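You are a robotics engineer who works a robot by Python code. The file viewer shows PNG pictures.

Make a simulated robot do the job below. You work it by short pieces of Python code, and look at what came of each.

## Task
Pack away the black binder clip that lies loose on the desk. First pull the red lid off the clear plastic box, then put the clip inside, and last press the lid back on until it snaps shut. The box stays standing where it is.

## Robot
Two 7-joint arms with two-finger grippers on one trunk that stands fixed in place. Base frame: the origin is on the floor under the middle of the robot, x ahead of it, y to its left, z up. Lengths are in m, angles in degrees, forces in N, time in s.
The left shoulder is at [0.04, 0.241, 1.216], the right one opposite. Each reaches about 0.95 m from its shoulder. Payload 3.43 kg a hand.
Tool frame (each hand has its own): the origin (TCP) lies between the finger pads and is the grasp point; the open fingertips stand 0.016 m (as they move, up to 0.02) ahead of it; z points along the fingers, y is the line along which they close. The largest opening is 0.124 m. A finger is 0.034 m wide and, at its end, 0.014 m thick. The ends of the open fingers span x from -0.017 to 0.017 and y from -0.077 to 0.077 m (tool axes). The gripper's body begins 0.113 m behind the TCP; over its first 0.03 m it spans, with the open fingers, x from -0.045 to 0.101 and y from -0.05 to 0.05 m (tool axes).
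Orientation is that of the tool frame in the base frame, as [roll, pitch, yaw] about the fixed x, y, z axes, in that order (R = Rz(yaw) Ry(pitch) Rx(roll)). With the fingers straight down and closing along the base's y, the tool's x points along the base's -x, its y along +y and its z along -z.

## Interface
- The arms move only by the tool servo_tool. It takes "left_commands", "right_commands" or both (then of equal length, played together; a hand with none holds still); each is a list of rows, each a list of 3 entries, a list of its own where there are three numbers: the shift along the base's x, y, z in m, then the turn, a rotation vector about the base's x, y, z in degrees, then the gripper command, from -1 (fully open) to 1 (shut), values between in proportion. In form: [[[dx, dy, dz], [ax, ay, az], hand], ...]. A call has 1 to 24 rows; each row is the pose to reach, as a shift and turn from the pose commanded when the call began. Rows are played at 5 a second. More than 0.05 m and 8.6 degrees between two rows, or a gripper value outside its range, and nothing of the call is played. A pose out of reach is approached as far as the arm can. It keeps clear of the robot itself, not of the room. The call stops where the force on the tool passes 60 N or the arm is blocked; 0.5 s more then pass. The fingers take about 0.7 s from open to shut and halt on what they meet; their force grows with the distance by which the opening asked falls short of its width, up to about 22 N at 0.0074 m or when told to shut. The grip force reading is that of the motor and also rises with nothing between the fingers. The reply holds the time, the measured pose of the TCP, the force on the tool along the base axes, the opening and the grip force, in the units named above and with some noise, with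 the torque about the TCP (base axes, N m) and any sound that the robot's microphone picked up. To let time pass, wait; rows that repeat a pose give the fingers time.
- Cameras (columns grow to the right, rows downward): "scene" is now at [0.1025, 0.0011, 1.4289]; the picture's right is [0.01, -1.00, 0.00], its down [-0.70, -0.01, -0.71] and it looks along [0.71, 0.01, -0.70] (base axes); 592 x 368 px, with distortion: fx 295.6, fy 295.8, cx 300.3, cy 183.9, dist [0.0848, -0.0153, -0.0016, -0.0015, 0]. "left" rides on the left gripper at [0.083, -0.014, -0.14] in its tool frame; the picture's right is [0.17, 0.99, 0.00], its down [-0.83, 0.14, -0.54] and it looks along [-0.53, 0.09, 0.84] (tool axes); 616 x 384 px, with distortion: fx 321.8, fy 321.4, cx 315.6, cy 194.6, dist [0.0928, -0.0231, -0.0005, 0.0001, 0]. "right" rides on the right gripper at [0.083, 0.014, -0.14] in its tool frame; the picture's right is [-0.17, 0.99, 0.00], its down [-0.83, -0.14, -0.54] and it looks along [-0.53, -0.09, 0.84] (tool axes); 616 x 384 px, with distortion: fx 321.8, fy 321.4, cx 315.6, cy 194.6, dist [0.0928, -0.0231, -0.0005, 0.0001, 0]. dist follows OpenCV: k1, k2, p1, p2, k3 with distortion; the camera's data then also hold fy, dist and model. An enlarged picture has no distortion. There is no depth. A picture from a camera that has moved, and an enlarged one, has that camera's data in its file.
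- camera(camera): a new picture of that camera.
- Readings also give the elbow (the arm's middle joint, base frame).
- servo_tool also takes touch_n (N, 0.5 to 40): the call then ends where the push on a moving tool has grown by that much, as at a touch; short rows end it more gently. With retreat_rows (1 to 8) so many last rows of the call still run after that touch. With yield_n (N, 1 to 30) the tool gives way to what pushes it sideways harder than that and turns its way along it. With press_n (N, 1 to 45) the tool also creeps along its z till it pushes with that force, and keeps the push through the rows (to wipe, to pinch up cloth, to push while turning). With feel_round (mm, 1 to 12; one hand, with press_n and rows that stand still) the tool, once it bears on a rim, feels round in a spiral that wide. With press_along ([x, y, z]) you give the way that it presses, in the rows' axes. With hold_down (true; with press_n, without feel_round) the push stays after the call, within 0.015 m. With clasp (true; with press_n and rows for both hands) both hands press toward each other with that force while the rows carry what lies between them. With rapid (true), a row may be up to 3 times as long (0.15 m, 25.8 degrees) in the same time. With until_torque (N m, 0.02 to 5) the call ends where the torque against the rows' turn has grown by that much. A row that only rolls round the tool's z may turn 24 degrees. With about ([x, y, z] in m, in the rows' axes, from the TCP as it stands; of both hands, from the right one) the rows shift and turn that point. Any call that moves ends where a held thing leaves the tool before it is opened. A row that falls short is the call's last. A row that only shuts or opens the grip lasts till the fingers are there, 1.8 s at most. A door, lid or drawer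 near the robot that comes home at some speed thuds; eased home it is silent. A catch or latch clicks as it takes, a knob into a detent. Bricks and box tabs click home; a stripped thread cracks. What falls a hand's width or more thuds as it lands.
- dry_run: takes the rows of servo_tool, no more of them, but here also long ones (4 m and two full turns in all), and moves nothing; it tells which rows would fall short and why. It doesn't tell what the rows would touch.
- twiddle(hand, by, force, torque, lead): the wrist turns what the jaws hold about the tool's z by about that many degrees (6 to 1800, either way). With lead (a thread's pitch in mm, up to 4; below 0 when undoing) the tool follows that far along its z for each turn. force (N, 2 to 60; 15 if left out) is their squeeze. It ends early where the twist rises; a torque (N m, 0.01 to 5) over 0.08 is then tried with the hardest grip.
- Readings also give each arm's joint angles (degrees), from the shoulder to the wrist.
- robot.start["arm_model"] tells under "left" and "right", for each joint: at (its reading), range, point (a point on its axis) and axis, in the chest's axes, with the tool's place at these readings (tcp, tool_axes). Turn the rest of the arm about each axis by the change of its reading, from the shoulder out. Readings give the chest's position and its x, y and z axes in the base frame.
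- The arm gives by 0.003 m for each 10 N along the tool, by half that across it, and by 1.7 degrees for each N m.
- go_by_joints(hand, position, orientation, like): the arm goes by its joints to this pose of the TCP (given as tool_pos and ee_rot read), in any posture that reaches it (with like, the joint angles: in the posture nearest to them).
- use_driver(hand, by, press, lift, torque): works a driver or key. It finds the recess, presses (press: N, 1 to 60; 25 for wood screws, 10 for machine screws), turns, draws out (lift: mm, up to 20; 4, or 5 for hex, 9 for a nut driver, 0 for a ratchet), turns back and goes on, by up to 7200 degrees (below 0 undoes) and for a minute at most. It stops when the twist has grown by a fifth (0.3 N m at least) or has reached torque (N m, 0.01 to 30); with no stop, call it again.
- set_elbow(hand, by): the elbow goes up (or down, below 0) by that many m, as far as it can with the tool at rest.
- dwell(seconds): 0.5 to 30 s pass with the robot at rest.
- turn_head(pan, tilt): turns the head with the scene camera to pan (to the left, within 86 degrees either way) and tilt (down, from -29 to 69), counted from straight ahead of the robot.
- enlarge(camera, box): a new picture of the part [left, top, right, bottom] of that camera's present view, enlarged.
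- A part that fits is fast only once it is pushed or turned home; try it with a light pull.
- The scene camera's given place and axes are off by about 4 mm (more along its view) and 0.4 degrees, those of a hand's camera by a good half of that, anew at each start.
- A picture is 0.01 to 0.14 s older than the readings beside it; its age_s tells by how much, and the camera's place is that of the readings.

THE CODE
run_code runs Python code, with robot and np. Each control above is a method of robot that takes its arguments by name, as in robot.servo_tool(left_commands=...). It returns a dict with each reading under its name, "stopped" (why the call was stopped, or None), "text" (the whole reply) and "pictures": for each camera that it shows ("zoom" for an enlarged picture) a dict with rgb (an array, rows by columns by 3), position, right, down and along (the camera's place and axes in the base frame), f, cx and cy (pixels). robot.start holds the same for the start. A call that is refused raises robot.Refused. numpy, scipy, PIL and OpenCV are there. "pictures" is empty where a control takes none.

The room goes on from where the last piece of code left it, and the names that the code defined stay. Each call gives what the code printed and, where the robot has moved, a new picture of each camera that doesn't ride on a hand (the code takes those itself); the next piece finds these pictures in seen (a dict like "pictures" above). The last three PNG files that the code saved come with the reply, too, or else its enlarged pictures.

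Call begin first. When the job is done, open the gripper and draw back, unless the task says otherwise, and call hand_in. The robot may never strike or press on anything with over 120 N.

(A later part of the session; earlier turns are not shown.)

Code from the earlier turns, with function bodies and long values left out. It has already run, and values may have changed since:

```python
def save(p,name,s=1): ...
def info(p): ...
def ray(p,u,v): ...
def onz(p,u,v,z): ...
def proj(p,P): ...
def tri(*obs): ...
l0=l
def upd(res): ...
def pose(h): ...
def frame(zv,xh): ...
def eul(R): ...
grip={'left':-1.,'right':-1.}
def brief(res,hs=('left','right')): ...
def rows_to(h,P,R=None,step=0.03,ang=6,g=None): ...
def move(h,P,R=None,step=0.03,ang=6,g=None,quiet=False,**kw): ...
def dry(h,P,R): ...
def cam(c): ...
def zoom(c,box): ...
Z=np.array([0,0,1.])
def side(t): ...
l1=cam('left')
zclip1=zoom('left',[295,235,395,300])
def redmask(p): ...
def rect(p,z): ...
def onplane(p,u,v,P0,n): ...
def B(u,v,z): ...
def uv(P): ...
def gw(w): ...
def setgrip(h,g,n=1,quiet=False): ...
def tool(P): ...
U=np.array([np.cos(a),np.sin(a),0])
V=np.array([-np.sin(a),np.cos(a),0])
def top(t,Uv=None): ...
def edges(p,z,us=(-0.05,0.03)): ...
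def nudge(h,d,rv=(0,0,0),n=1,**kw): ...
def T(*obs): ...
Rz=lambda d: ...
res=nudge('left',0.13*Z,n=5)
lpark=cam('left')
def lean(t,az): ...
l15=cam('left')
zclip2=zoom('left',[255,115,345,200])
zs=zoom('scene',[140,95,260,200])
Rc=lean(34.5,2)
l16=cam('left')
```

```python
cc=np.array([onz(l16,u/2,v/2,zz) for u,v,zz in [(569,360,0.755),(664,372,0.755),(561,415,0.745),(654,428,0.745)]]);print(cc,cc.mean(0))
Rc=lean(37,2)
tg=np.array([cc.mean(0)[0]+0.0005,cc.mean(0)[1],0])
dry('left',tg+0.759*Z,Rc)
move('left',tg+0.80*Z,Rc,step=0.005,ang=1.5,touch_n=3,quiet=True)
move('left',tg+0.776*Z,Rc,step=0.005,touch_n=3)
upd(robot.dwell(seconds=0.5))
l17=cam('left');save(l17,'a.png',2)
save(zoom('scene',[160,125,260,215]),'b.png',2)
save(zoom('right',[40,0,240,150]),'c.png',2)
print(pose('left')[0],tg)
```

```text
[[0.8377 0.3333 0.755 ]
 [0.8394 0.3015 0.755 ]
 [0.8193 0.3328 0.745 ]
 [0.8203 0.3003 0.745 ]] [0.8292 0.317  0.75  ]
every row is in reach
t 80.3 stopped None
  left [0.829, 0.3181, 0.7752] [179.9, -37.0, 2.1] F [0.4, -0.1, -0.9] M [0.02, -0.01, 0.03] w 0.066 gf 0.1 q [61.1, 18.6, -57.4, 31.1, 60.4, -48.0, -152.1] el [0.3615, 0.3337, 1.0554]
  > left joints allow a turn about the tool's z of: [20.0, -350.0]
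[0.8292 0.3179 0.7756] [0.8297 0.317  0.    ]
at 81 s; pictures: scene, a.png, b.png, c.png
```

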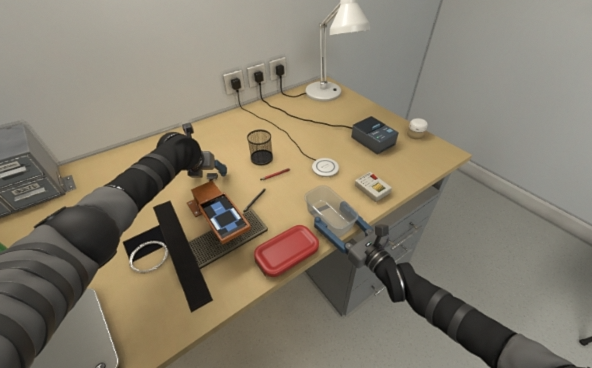

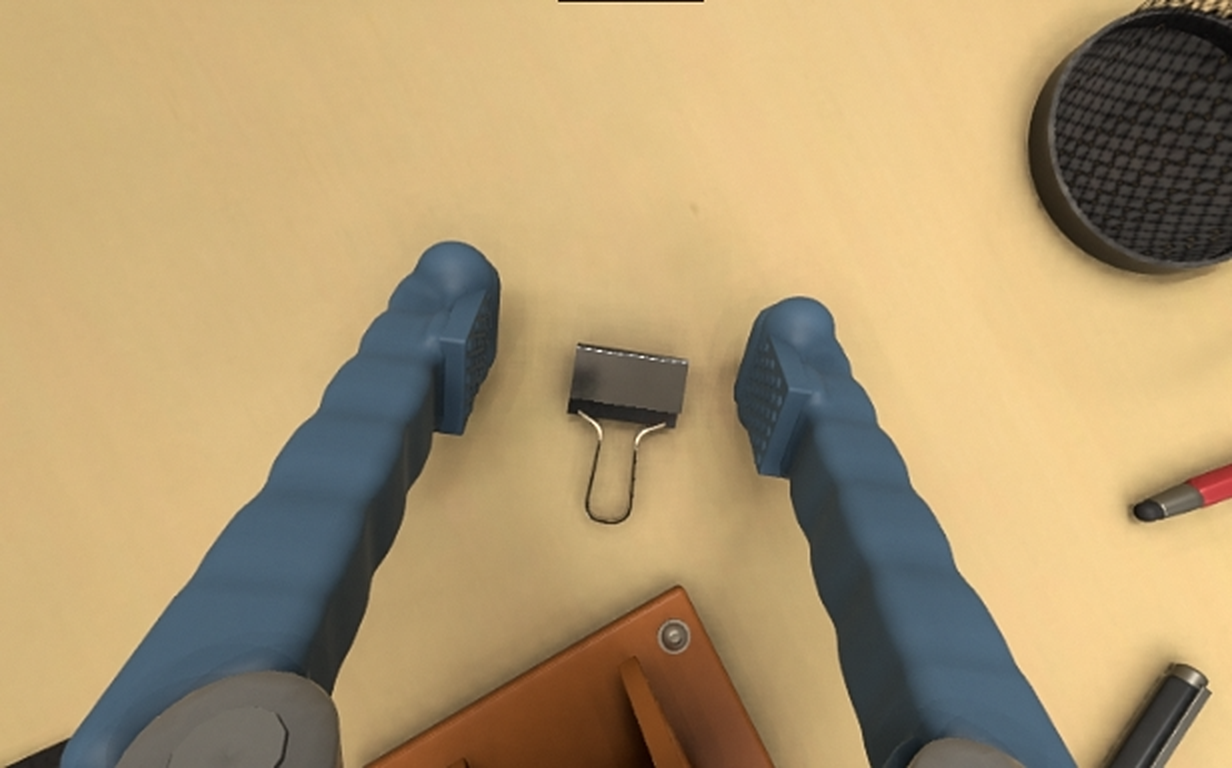

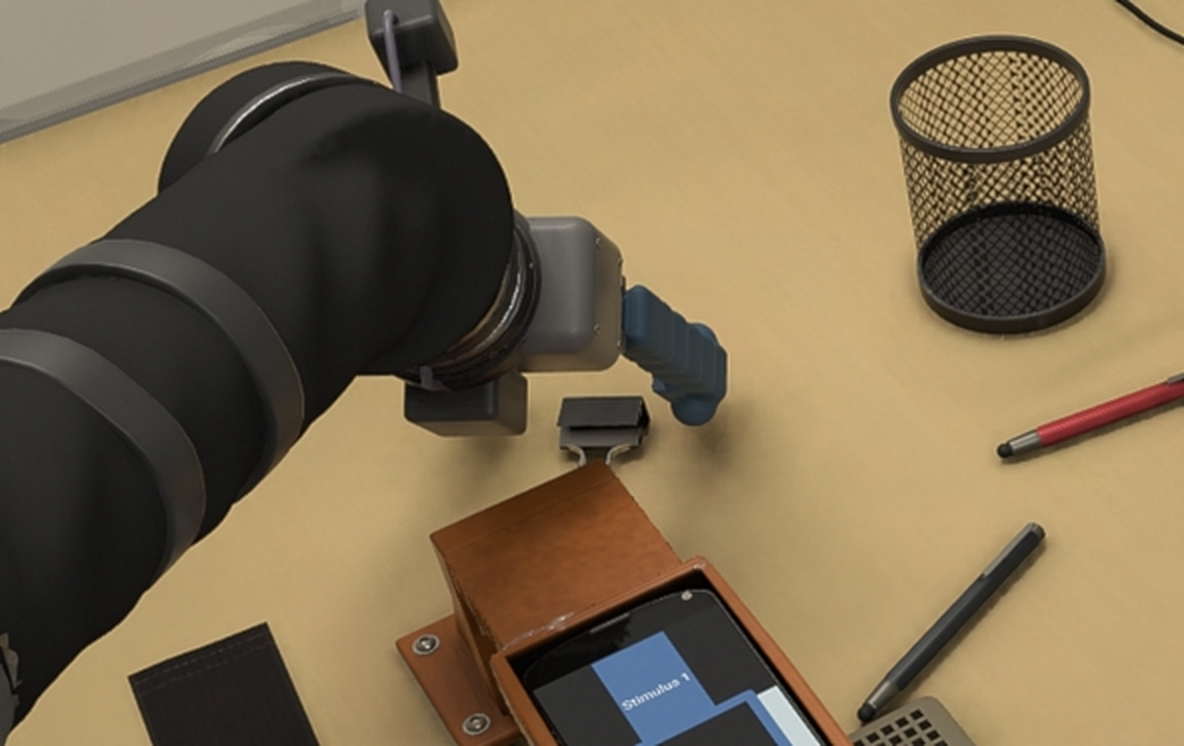

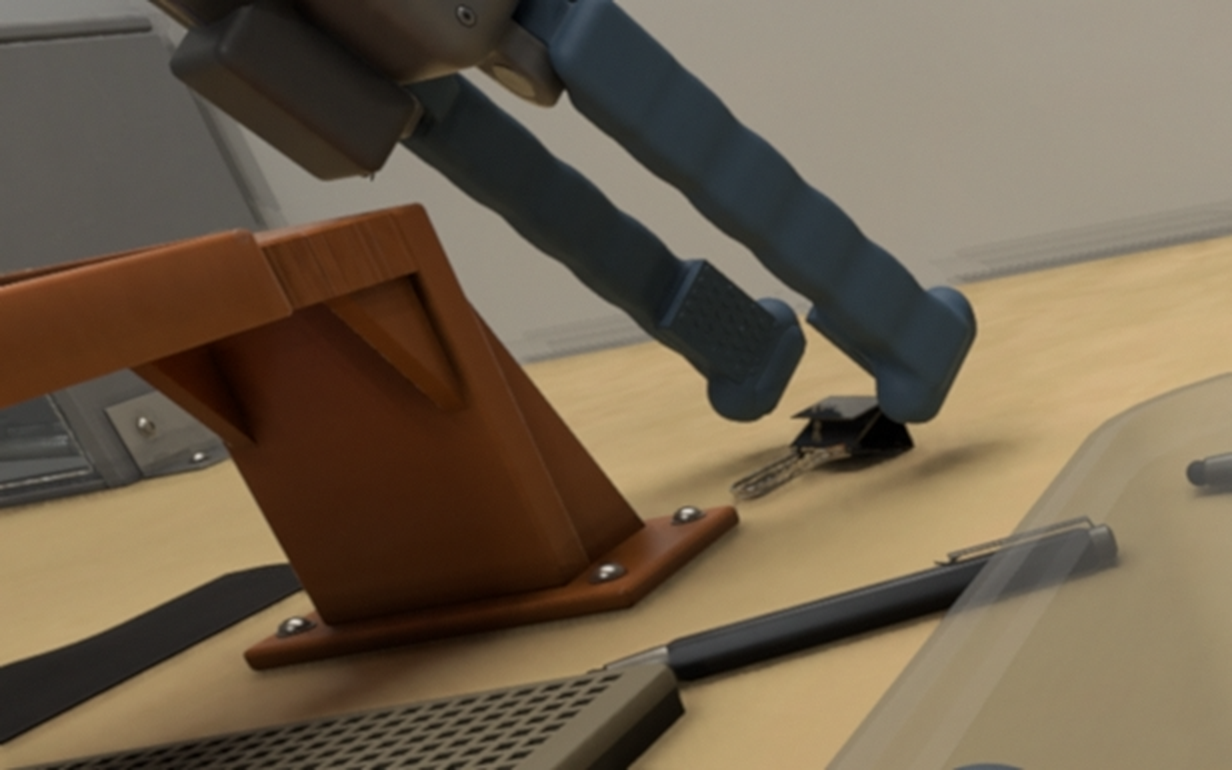

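```python
res=nudge('left',[0.003,-0.001,-0.004],n=2,touch_n=3);brief(res,('left',))
res=nudge('left',[0,0,-0.014],n=12,touch_n=2.0);brief(res,('left',))
if res['stopped']: res=nudge('left',[0,0,0.0015],n=1);brief(res,('left',))
save(zoom('right',[40,0,240,150]),'a.png',2)
l18=cam('left');save(l18,'b.png',2)
```

```text
t 81.7 stopped None
  left [0.8323, 0.3172, 0.7714] [179.9, -37.0, 2.0] F [-0.4, 0.1, 0.6] M [0.0, -0.02, 0.02] w 0.066 gf 0.0 q [61.9, 16.7, -57.1, 26.9, 61.2, -46.3, -155.2] el [0.3658, 0.3229, 1.064]
  > left joints allow a turn about the tool's z of: [20.0, -340.0]
t 83.9 stopped stopped in row 9 (left hand): the force on the tool changed by as much as was asked; the commanded pose now lies on the row's line, as far along as the tool got
  left [0.8337, 0.317, 0.7632] [-180.0, -37.0, 2.1] F [0.3, 0.2, 0.3] M [0.04, 0.01, 0.01] w 0.066 gf 0.6 q [62.7, 14.3, -56.6, 21.5, 62.1, -43.6, -159.2] el [0.3685, 0.3087, 1.0657]
  > left joints allow a turn about the tool's z of: [10.0, -340.0]
  > stopped in row 9 (left hand): the force on the tool changed by as much as was asked; the commanded pose now lies on the row's line, as far along as the tool got
t 84.5 stopped None
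  left [0.8332, 0.317, 0.7644] [-180.0, -37.0, 2.1] F [-0.6, 0.6, 0.2] M [0.05, 0.06, -0.04] w 0.066 gf 0.1 q [62.6, 14.6, -56.6, 22.0, 61.9, -43.9, -158.8] el [0.3672, 0.3114, 1.064]
  > left joints allow a turn about the tool's z of: [10.0, -340.0]
at 84 s; pictures: scene, a.png, b.png
```

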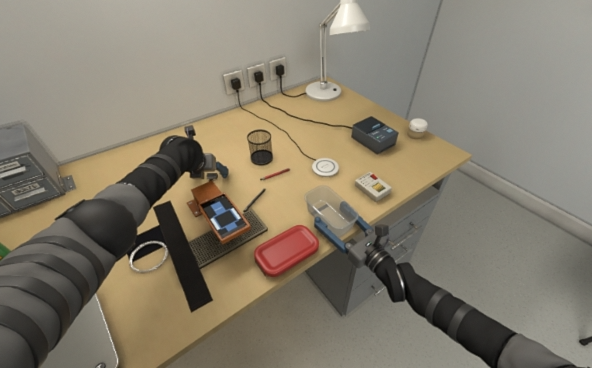

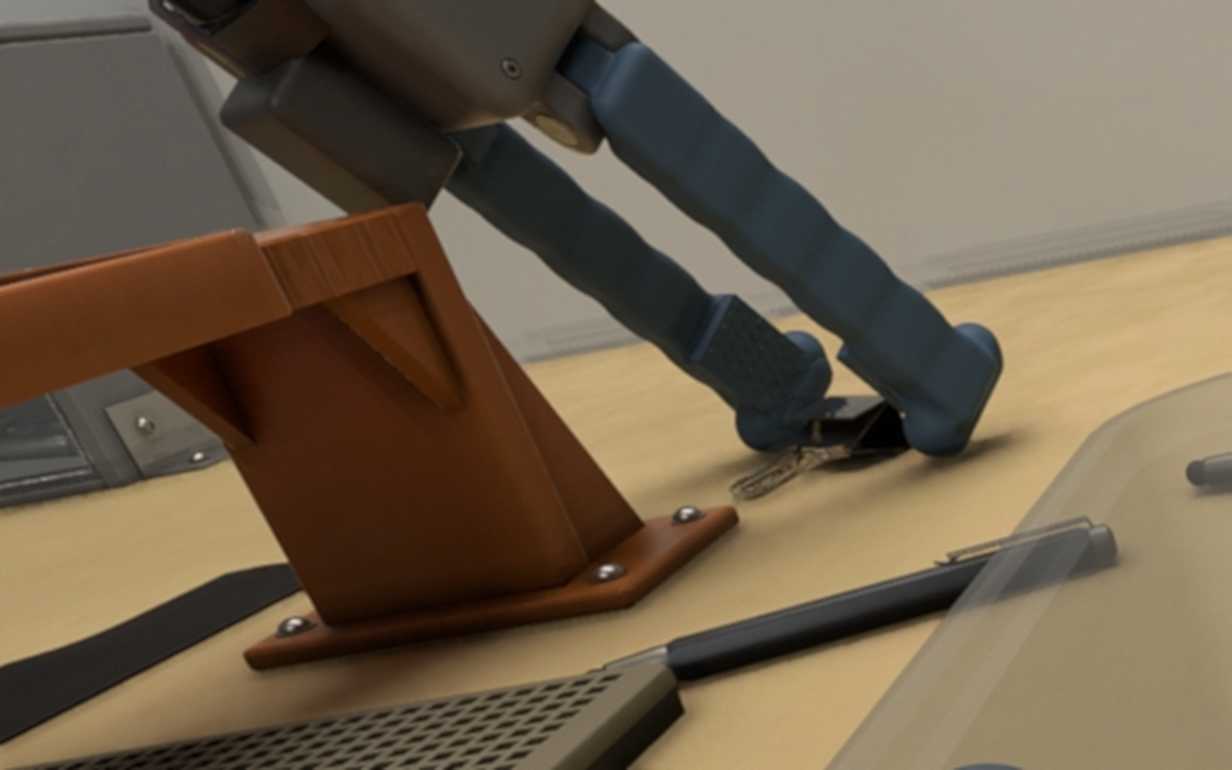

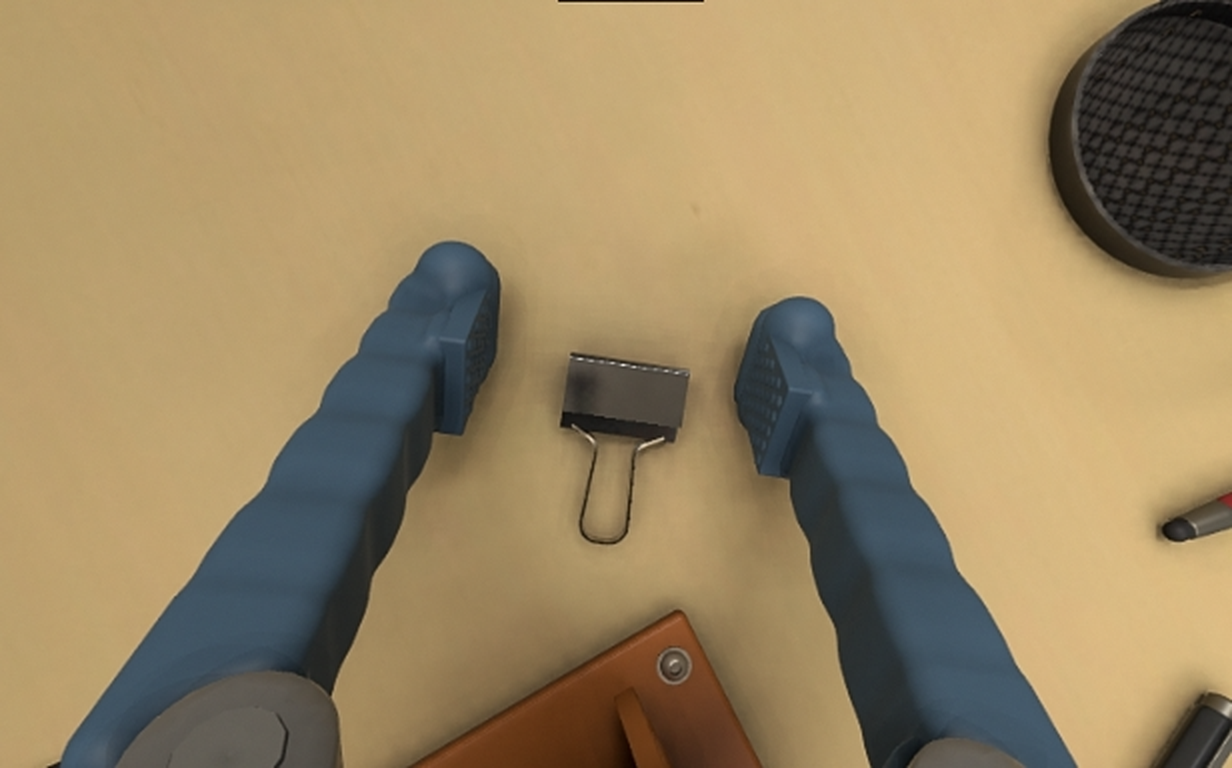

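```python
res=nudge('left',[-0.002,0,0.0],n=1)
rows=[[[0,0,0],[0,0,0],gw(w)] for w in (0.058,0.05,0.044,0.039,0.035,0.031,0.027,0.023,0.02,0.02)]
grip['left']=gw(0.02)
res=upd(robot.servo_tool(left_commands=rows));brief(res,('left',))
save(cam('left'),'a.png',2)
res=nudge('left',[0,0,0.03],n=6);brief(res,('left',))
save(zoom('right',[40,0,240,150]),'b.png',2)
l19=cam('left');save(l19,'c.png',2)
```

```text
t 88.5 stopped None
  left [0.8322, 0.3163, 0.7651] [-180.0, -37.0, 2.1] F [0.2, -0.7, 0.6] M [-0.03, 0.0, -0.01] w 0.032 gf 21.6 q [62.2, 15.2, -56.8, 23.6, 61.5, -44.4, -157.6] el [0.3666, 0.3126, 1.0646]
  > left joints allow a turn about the tool's z of: [10.0, -340.0]
t 90.3 stopped None
  left [0.8316, 0.3163, 0.7961] [-180.0, -37.0, 2.1] F [0.2, -0.4, -0.3] M [-0.02, 0.01, 0.0] w 0.032 gf 21.3 q [61.6, 20.1, -56.9, 35.2, 60.0, -51.8, -149.0] el [0.3595, 0.3409, 1.0624]
  > left joints allow a turn about the tool's z of: [20.0, -360.0]
at 90 s; pictures: scene, a.png, b.png, c.png
```

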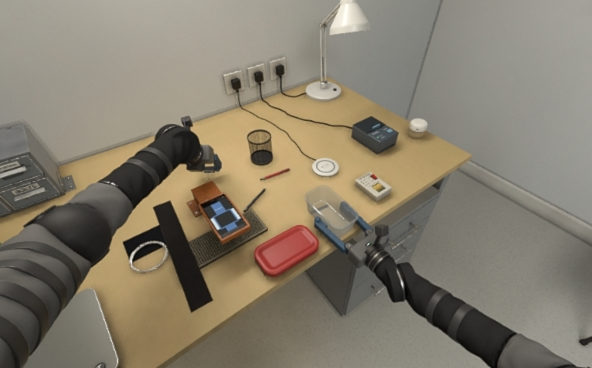

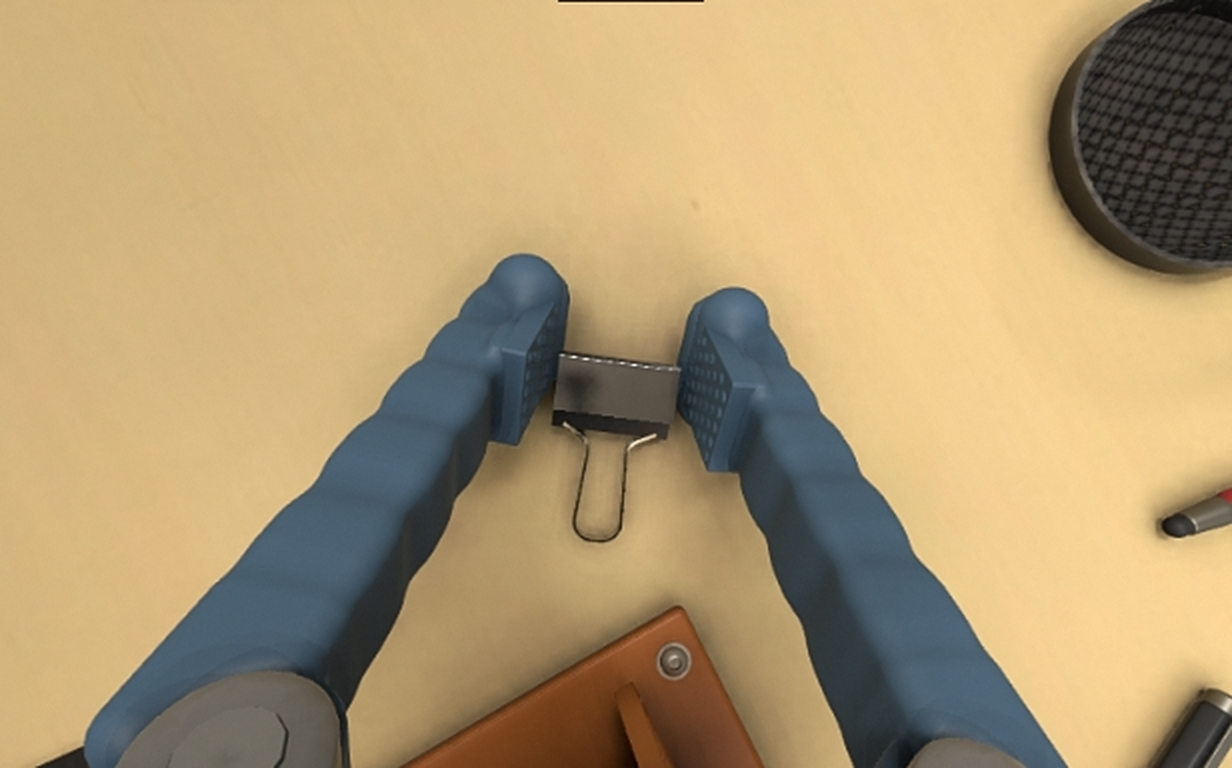

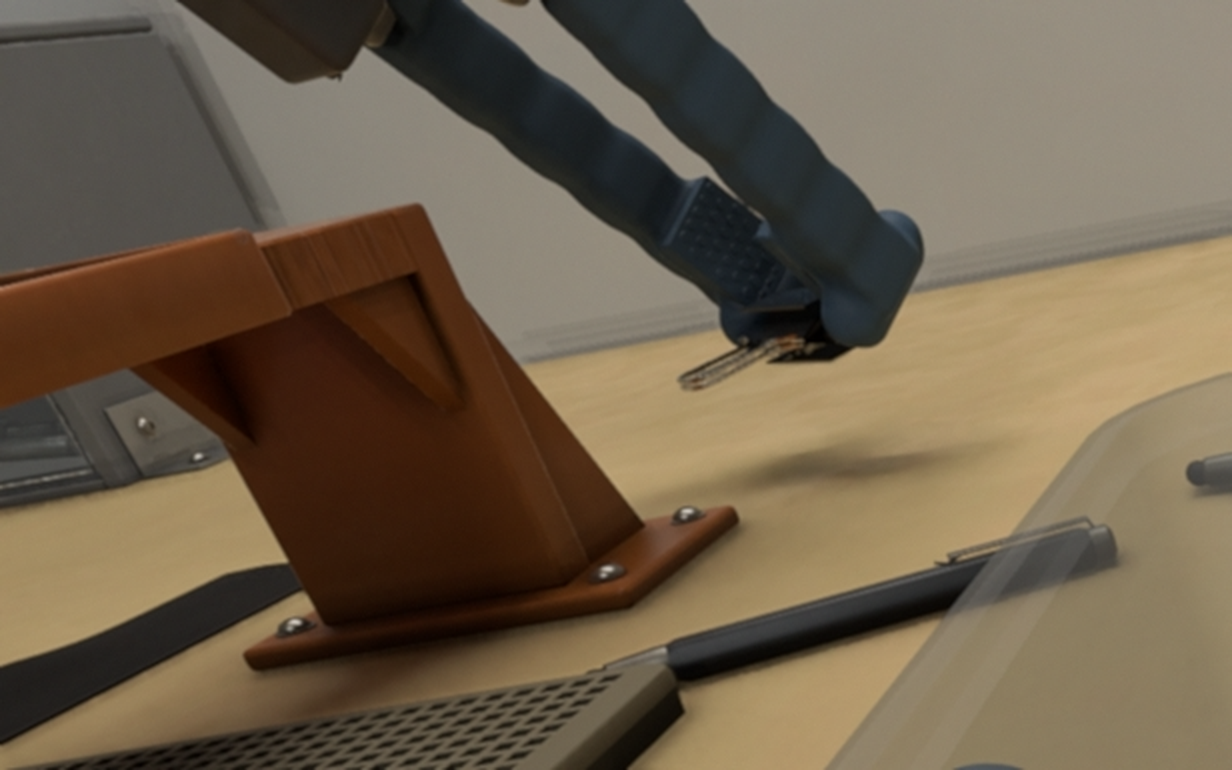

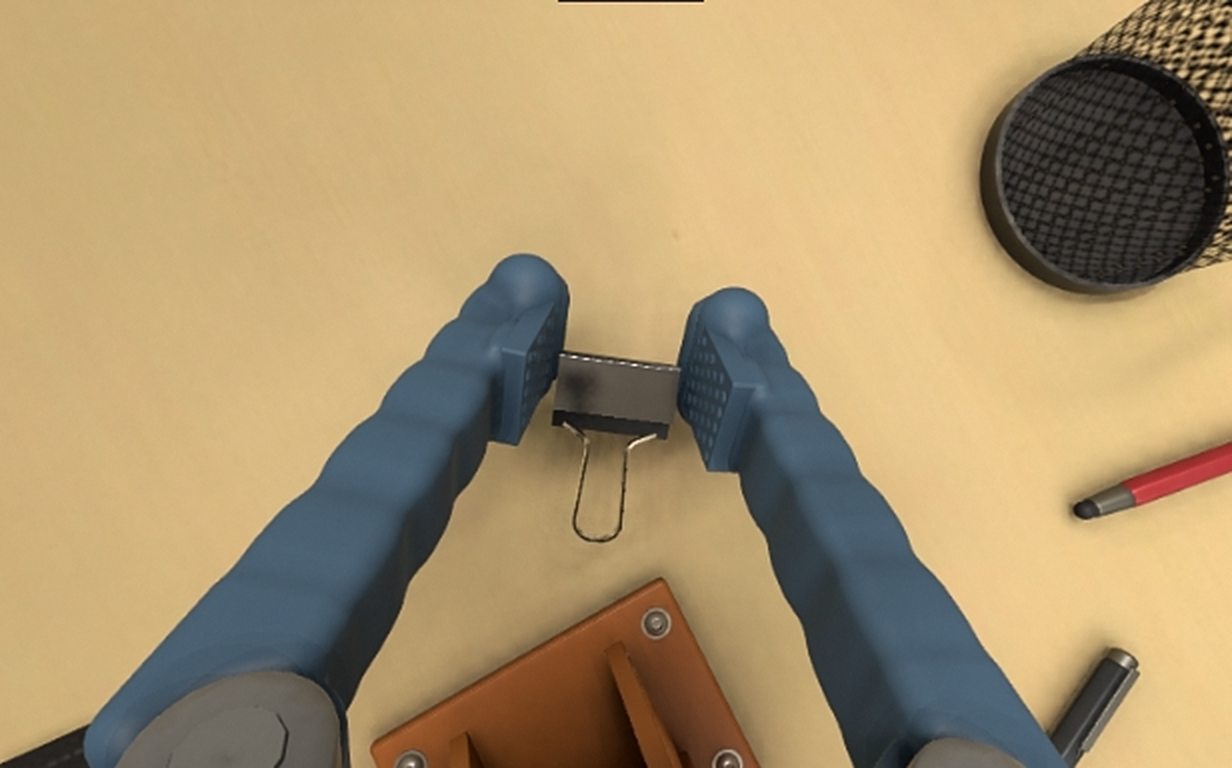

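```python
res=nudge('left',[-0.01,0,0.12],n=6)
Rd=top(-6,V)
move('left',[0.68,0.15,0.96],lean(15,55),ang=6,quiet=True)
move('left',B(-0.012,0.04,0.94),Rd,ang=6)
for u_ in (-0.02,-0.01,0.0): dry('left',B(u_,0.018,0.768),Rd)
move('left',B(-0.015,0.018,0.85),Rd,step=0.02)
upd(robot.dwell(seconds=0.5))
l20=cam('left');save(l20,'a.png',2)
r20=cam('right');save(r20,'b.png',2)
```

```text
t 97.5 stopped None
  left [0.6232, -0.0518, 0.9385] [179.6, 6.2, 127.3] F [-0.1, -0.2, -0.8] M [-0.01, 0.0, 0.03] w 0.032 gf 21.0 q [71.5, 0.3, -61.9, 62.8, 101.5, -121.9, 43.2] el [0.3913, 0.2177, 1.1122]
  > left joints allow a turn about the tool's z of: [210.0, -130.0]
every row is in reach
every row is in reach
every row is in reach
t 99.1 stopped None
  left [0.6327, -0.0689, 0.852] [179.9, 6.0, 127.8] F [0.9, -0.5, 0.3] M [-0.02, -0.03, 0.04] w 0.032 gf 21.4 q [66.1, -4.6, -63.1, 51.6, 88.7, -108.8, 31.3] el [0.3803, 0.1851, 1.0789]
  > left joints allow a turn about the tool's z of: [200.0, -140.0]
at 100 s; pictures: scene, a.png, b.png
```

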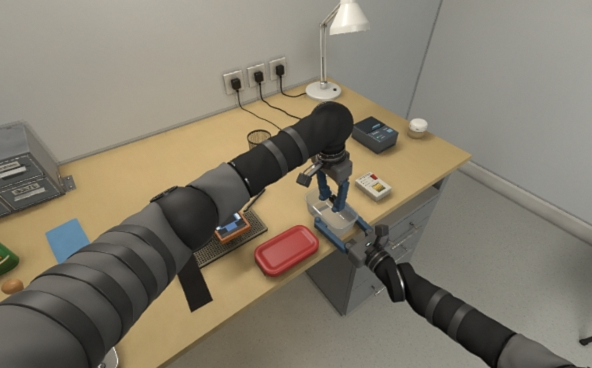

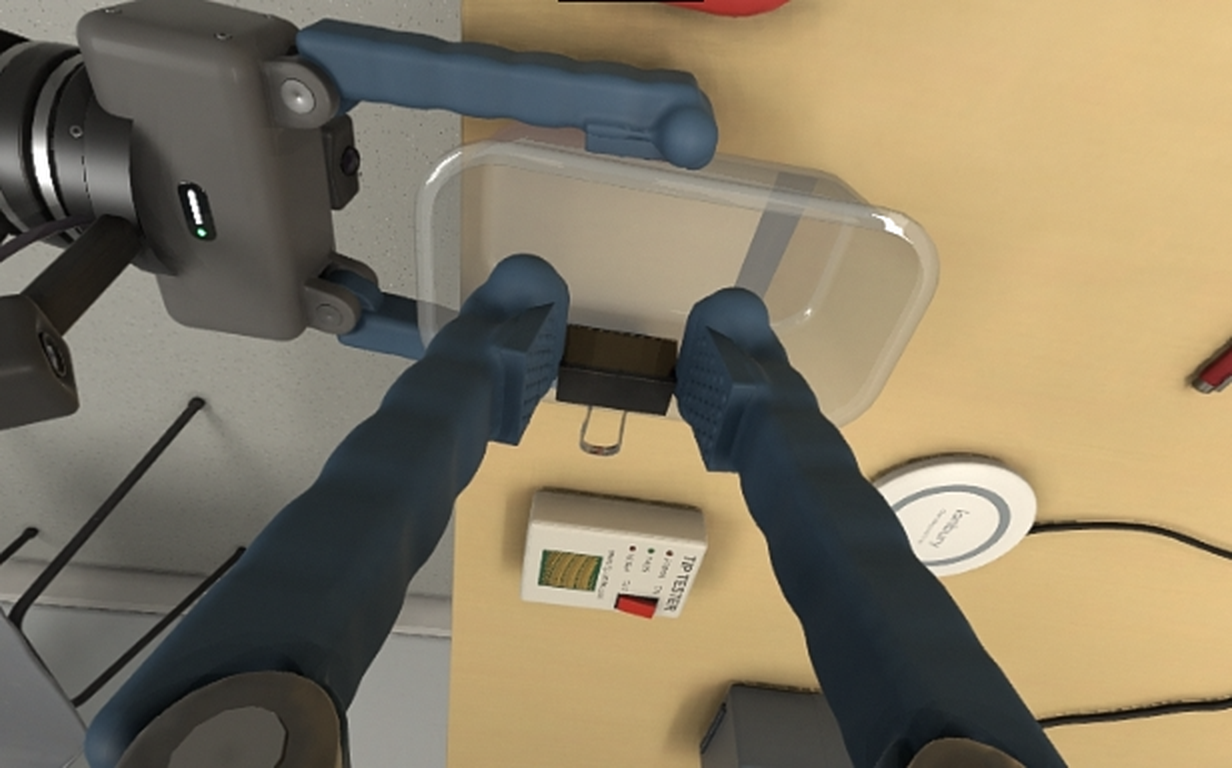

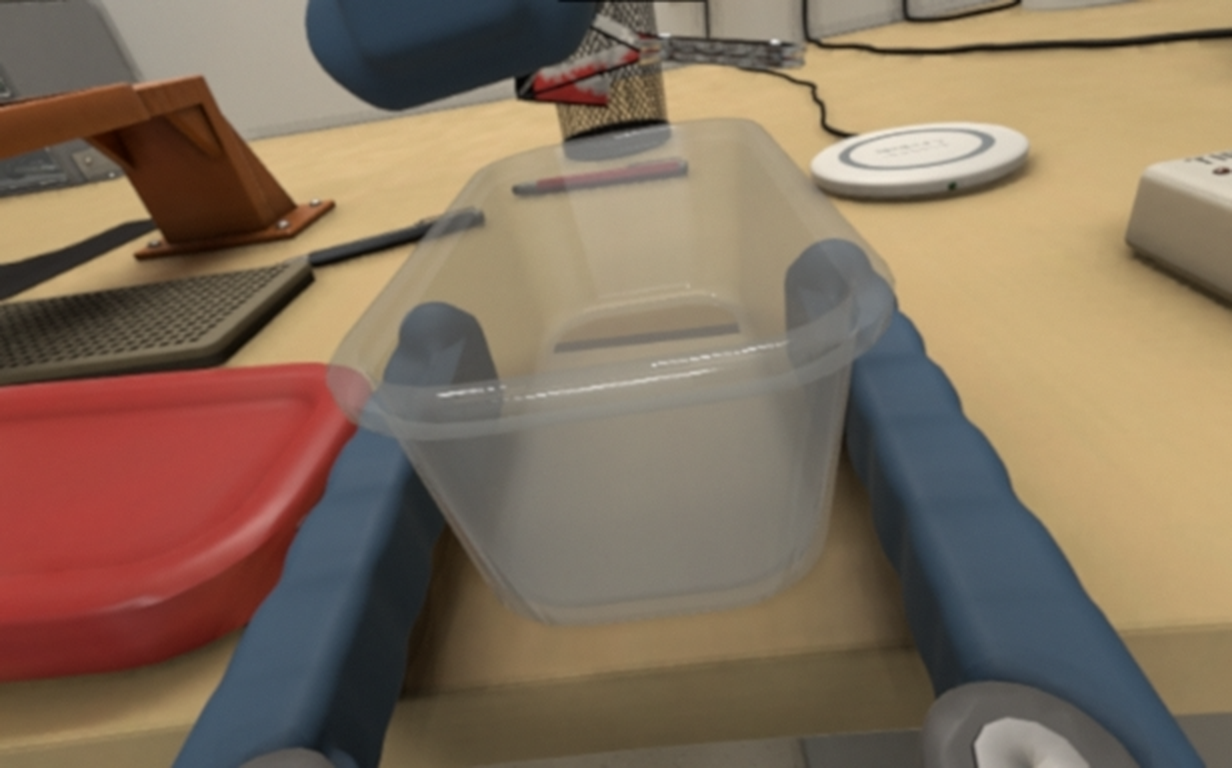

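```python
def RP(p,u,v,uu): return uv(onplane(p,u/2,v/2,B(uu,0,0),U))
print('TCP',uv(pose('left')[0]))
print('handle tip',RP(r20,803,55,-0.016),'finger +',RP(r20,306,18,-0.041),'body low',RP(r20,608,104,-0.031),RP(r20,516,98,-0.031))
print('rim',RP(r20,328,375,-0.06),RP(r20,895,300,-0.06))
print('wall top',RP(r20,375,385,-0.06),RP(r20,857,290,-0.06),'bottom',RP(r20,505,600,-0.052),RP(r20,826,545,-0.052))
print('handle tip tri',T((r20,800,55),(l20,600,453)))
r21=cam('right');save(r21,'a.png',2)
```

```text
TCP [-0.0161  0.0186  0.8519]
handle tip [-0.016  -0.0403  0.8263] finger + [-0.041   0.0365  0.8456] body low [-0.031  -0.0041  0.8266] [-0.031   0.0112  0.83  ]
rim [-0.06    0.047   0.7979] [-0.06   -0.044   0.7961]
wall top [-0.06    0.0403  0.7948] [-0.06   -0.0383  0.7988] bottom [-0.052   0.0369  0.7309] [-0.052  -0.0353  0.7361]
handle tip tri (array([-0.0162, -0.0388,  0.8256]), array([ 0.6675, -0.1143,  0.8256]), [0.0012, 0.0012])
at 100 s; pictures: a.png
```

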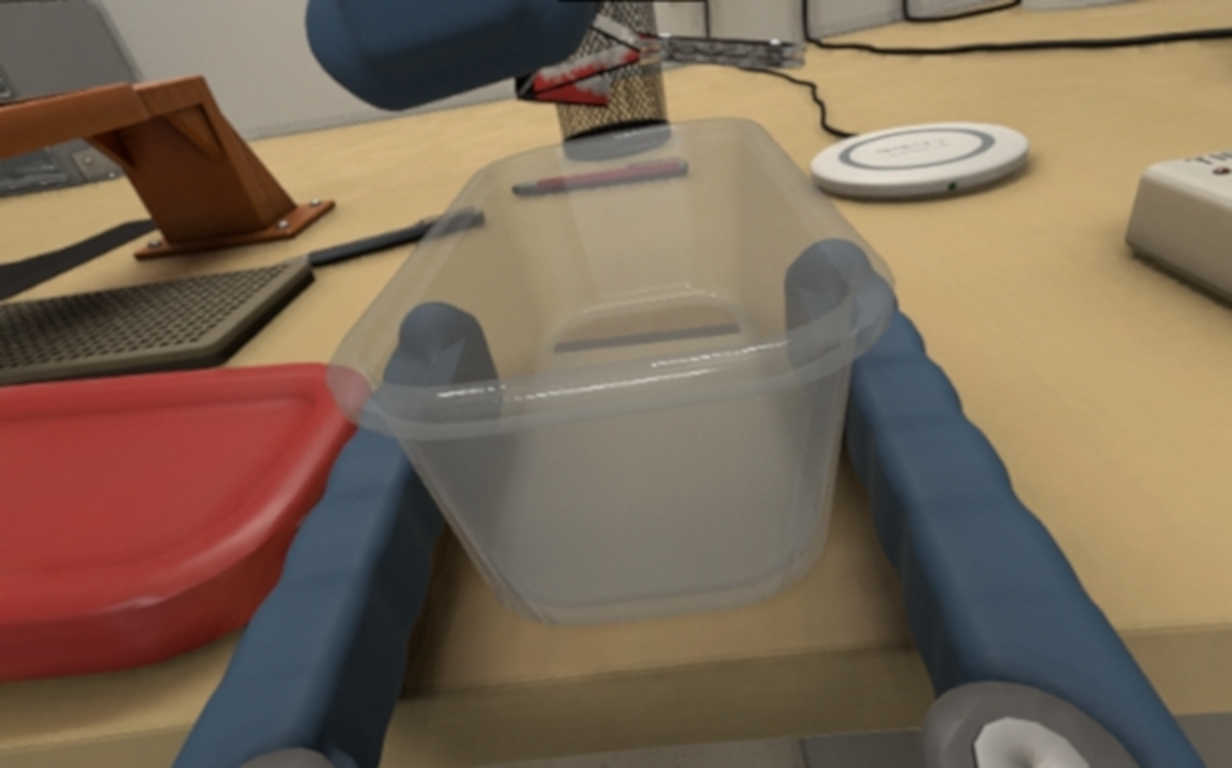

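```python
res=nudge('left',-0.003*V+0.008*U-0.02*Z,n=4,touch_n=3);brief(res,('left',))
save(cam('right'),'a.png',2)
res=nudge('left',-0.025*Z,n=10,touch_n=3);brief(res)
r22=cam('right');save(r22,'b.png',2)
save(cam('left'),'c.png',2)
print(uv(pose('left')[0]))
```

```text
t 101.2 stopped None
  left [0.6416, -0.0665, 0.8307] [179.9, 6.0, 127.8] F [-0.4, -0.2, -0.5] M [0.01, 0.0, -0.01] w 0.032 gf 21.4 q [65.7, -6.3, -63.1, 45.9, 85.9, -104.4, 26.1] el [0.3742, 0.1786, 1.0792]
  > left joints allow a turn about the tool's z of: [190.0, -150.0]
t 103.6 stopped None
  left [0.6419, -0.0666, 0.8059] [179.9, 6.1, 127.7] F [-0.1, -0.6, 1.3] M [-0.09, -0.03, 0.0] w 0.032 gf 21.1 q [64.1, -6.8, -63.6, 43.6, 83.4, -100.6, 23.2] el [0.372, 0.1712, 1.0732]
  right [0.6442, -0.0791, 0.7634] [12.0, -89.6, -155.1] F [-0.2, -0.9, -0.9] M [0.03, 0.01, -0.02] w 0.08 gf 21.4 q [24.4, 26.7, -56.2, 69.2, -138.3, -27.3, 10.1] el [0.1955, -0.3828, 0.9115]
  > left joints allow a turn about the tool's z of: [190.0, -150.0]
[-0.0075  0.0146  0.8059]
at 104 s; pictures: scene, a.png, b.png, c.png
```

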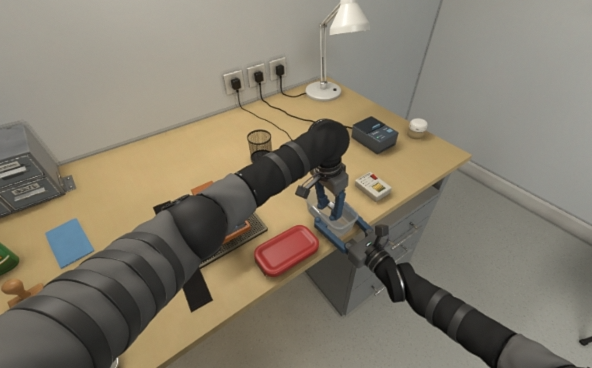

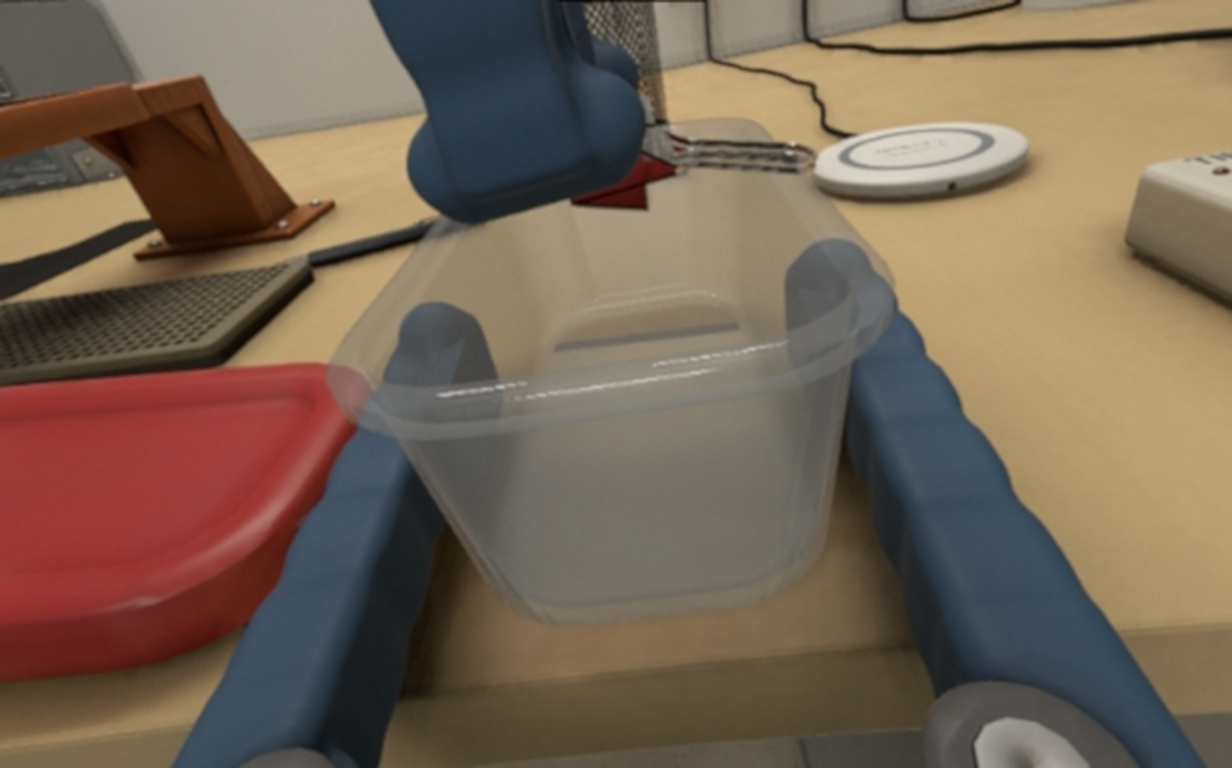

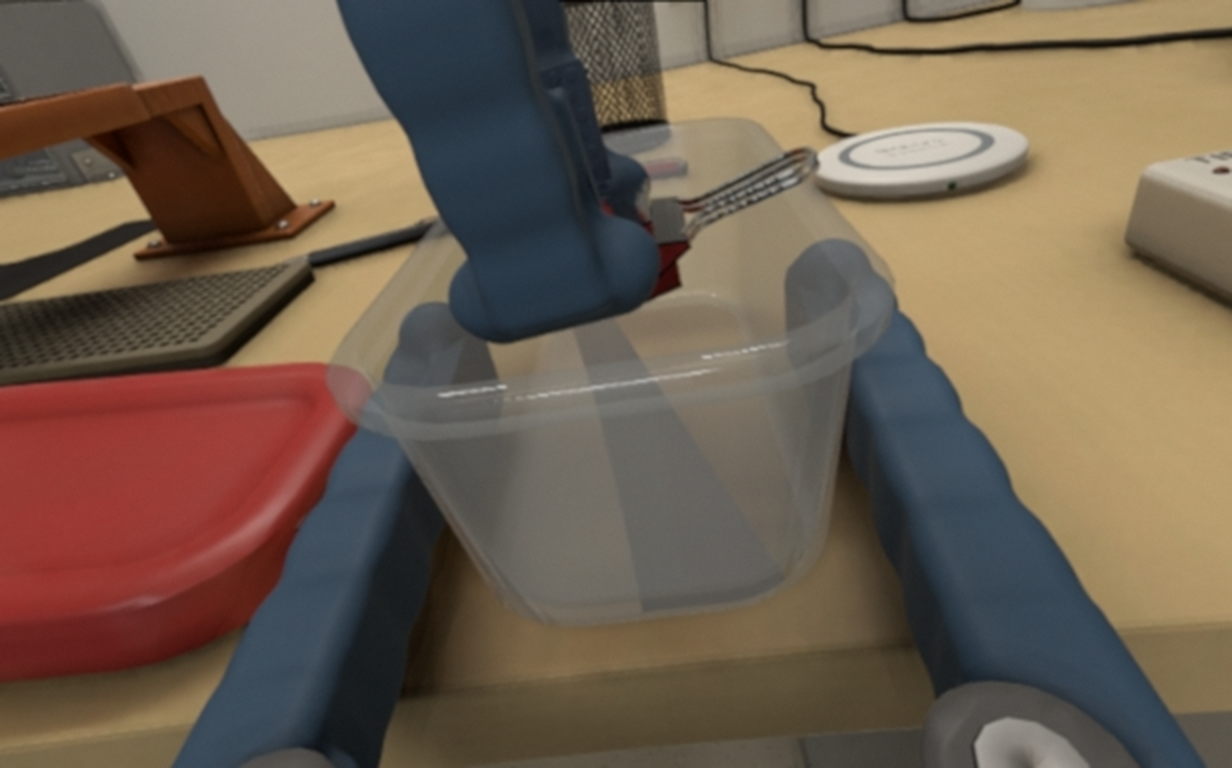

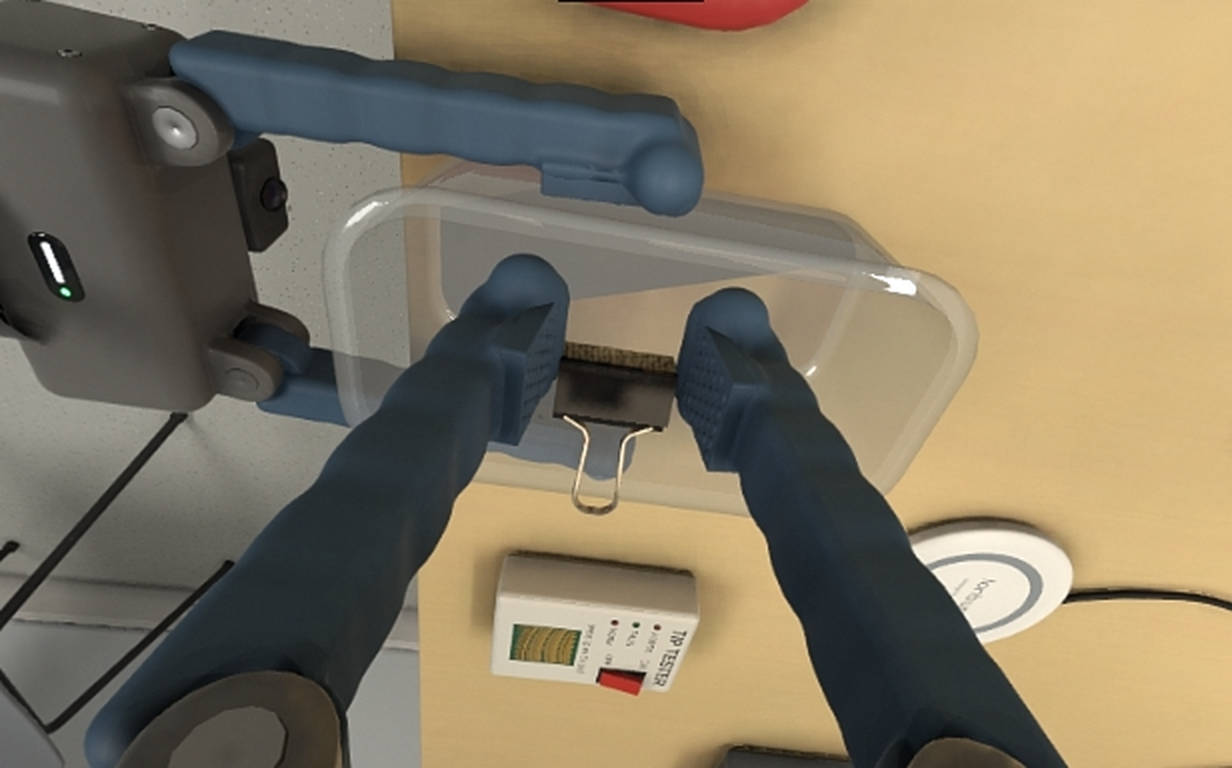

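```python
res=nudge('left',-0.022*Z,n=10,touch_n=4);brief(res)
save(cam('right'),'a.png',2)
if not res['stopped']:
    res=nudge('left',-0.014*Z,n=10,touch_n=2.5);brief(res)
r23=cam('right');save(r23,'b.png',2)
save(cam('left'),'c.png',2)
print(uv(pose('left')[0]))
```

```text
t 106.2 stopped None
  left [0.6411, -0.0649, 0.7825] [179.9, 6.3, 127.7] F [-1.4, 0.5, 1.7] M [-0.06, -0.05, 0.01] w 0.032 gf 21.7 q [63.1, -8.1, -64.1, 39.9, 81.1, -96.7, 19.9] el [0.3661, 0.1591, 1.0643]
  right [0.6443, -0.0791, 0.7634] [4.6, -89.5, -147.5] F [-0.1, 0.5, -0.7] M [0.02, -0.02, -0.03] w 0.08 gf 21.4 q [24.4, 26.7, -56.2, 69.2, -138.3, -27.3, 10.2] el [0.1955, -0.3828, 0.9115]
  > left joints allow a turn about the tool's z of: [190.0, -150.0]
t 108.7 stopped None
  left [0.6413, -0.0642, 0.7691] [180.0, 6.0, 127.7] F [0.4, 0.3, 0.2] M [0.04, 0.0, 0.04] w 0.032 gf 21.3 q [62.4, -8.8, -64.4, 37.8, 79.9, -94.6, 18.1] el [0.3628, 0.1573, 1.0618]
  right [0.6443, -0.079, 0.7635] [14.1, -89.7, -157.1] F [0.2, 0.4, -0.2] M [0.03, -0.01, 0.03] w 0.08 gf 22.0 q [24.4, 26.7, -56.2, 69.3, -138.3, -27.2, 10.1] el [0.1955, -0.3828, 0.9115]
  > left joints allow a turn about the tool's z of: [190.0, -150.0]
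[-0.0065  0.0168  0.7691]
at 109 s; pictures: scene, a.png, b.png, c.png
```

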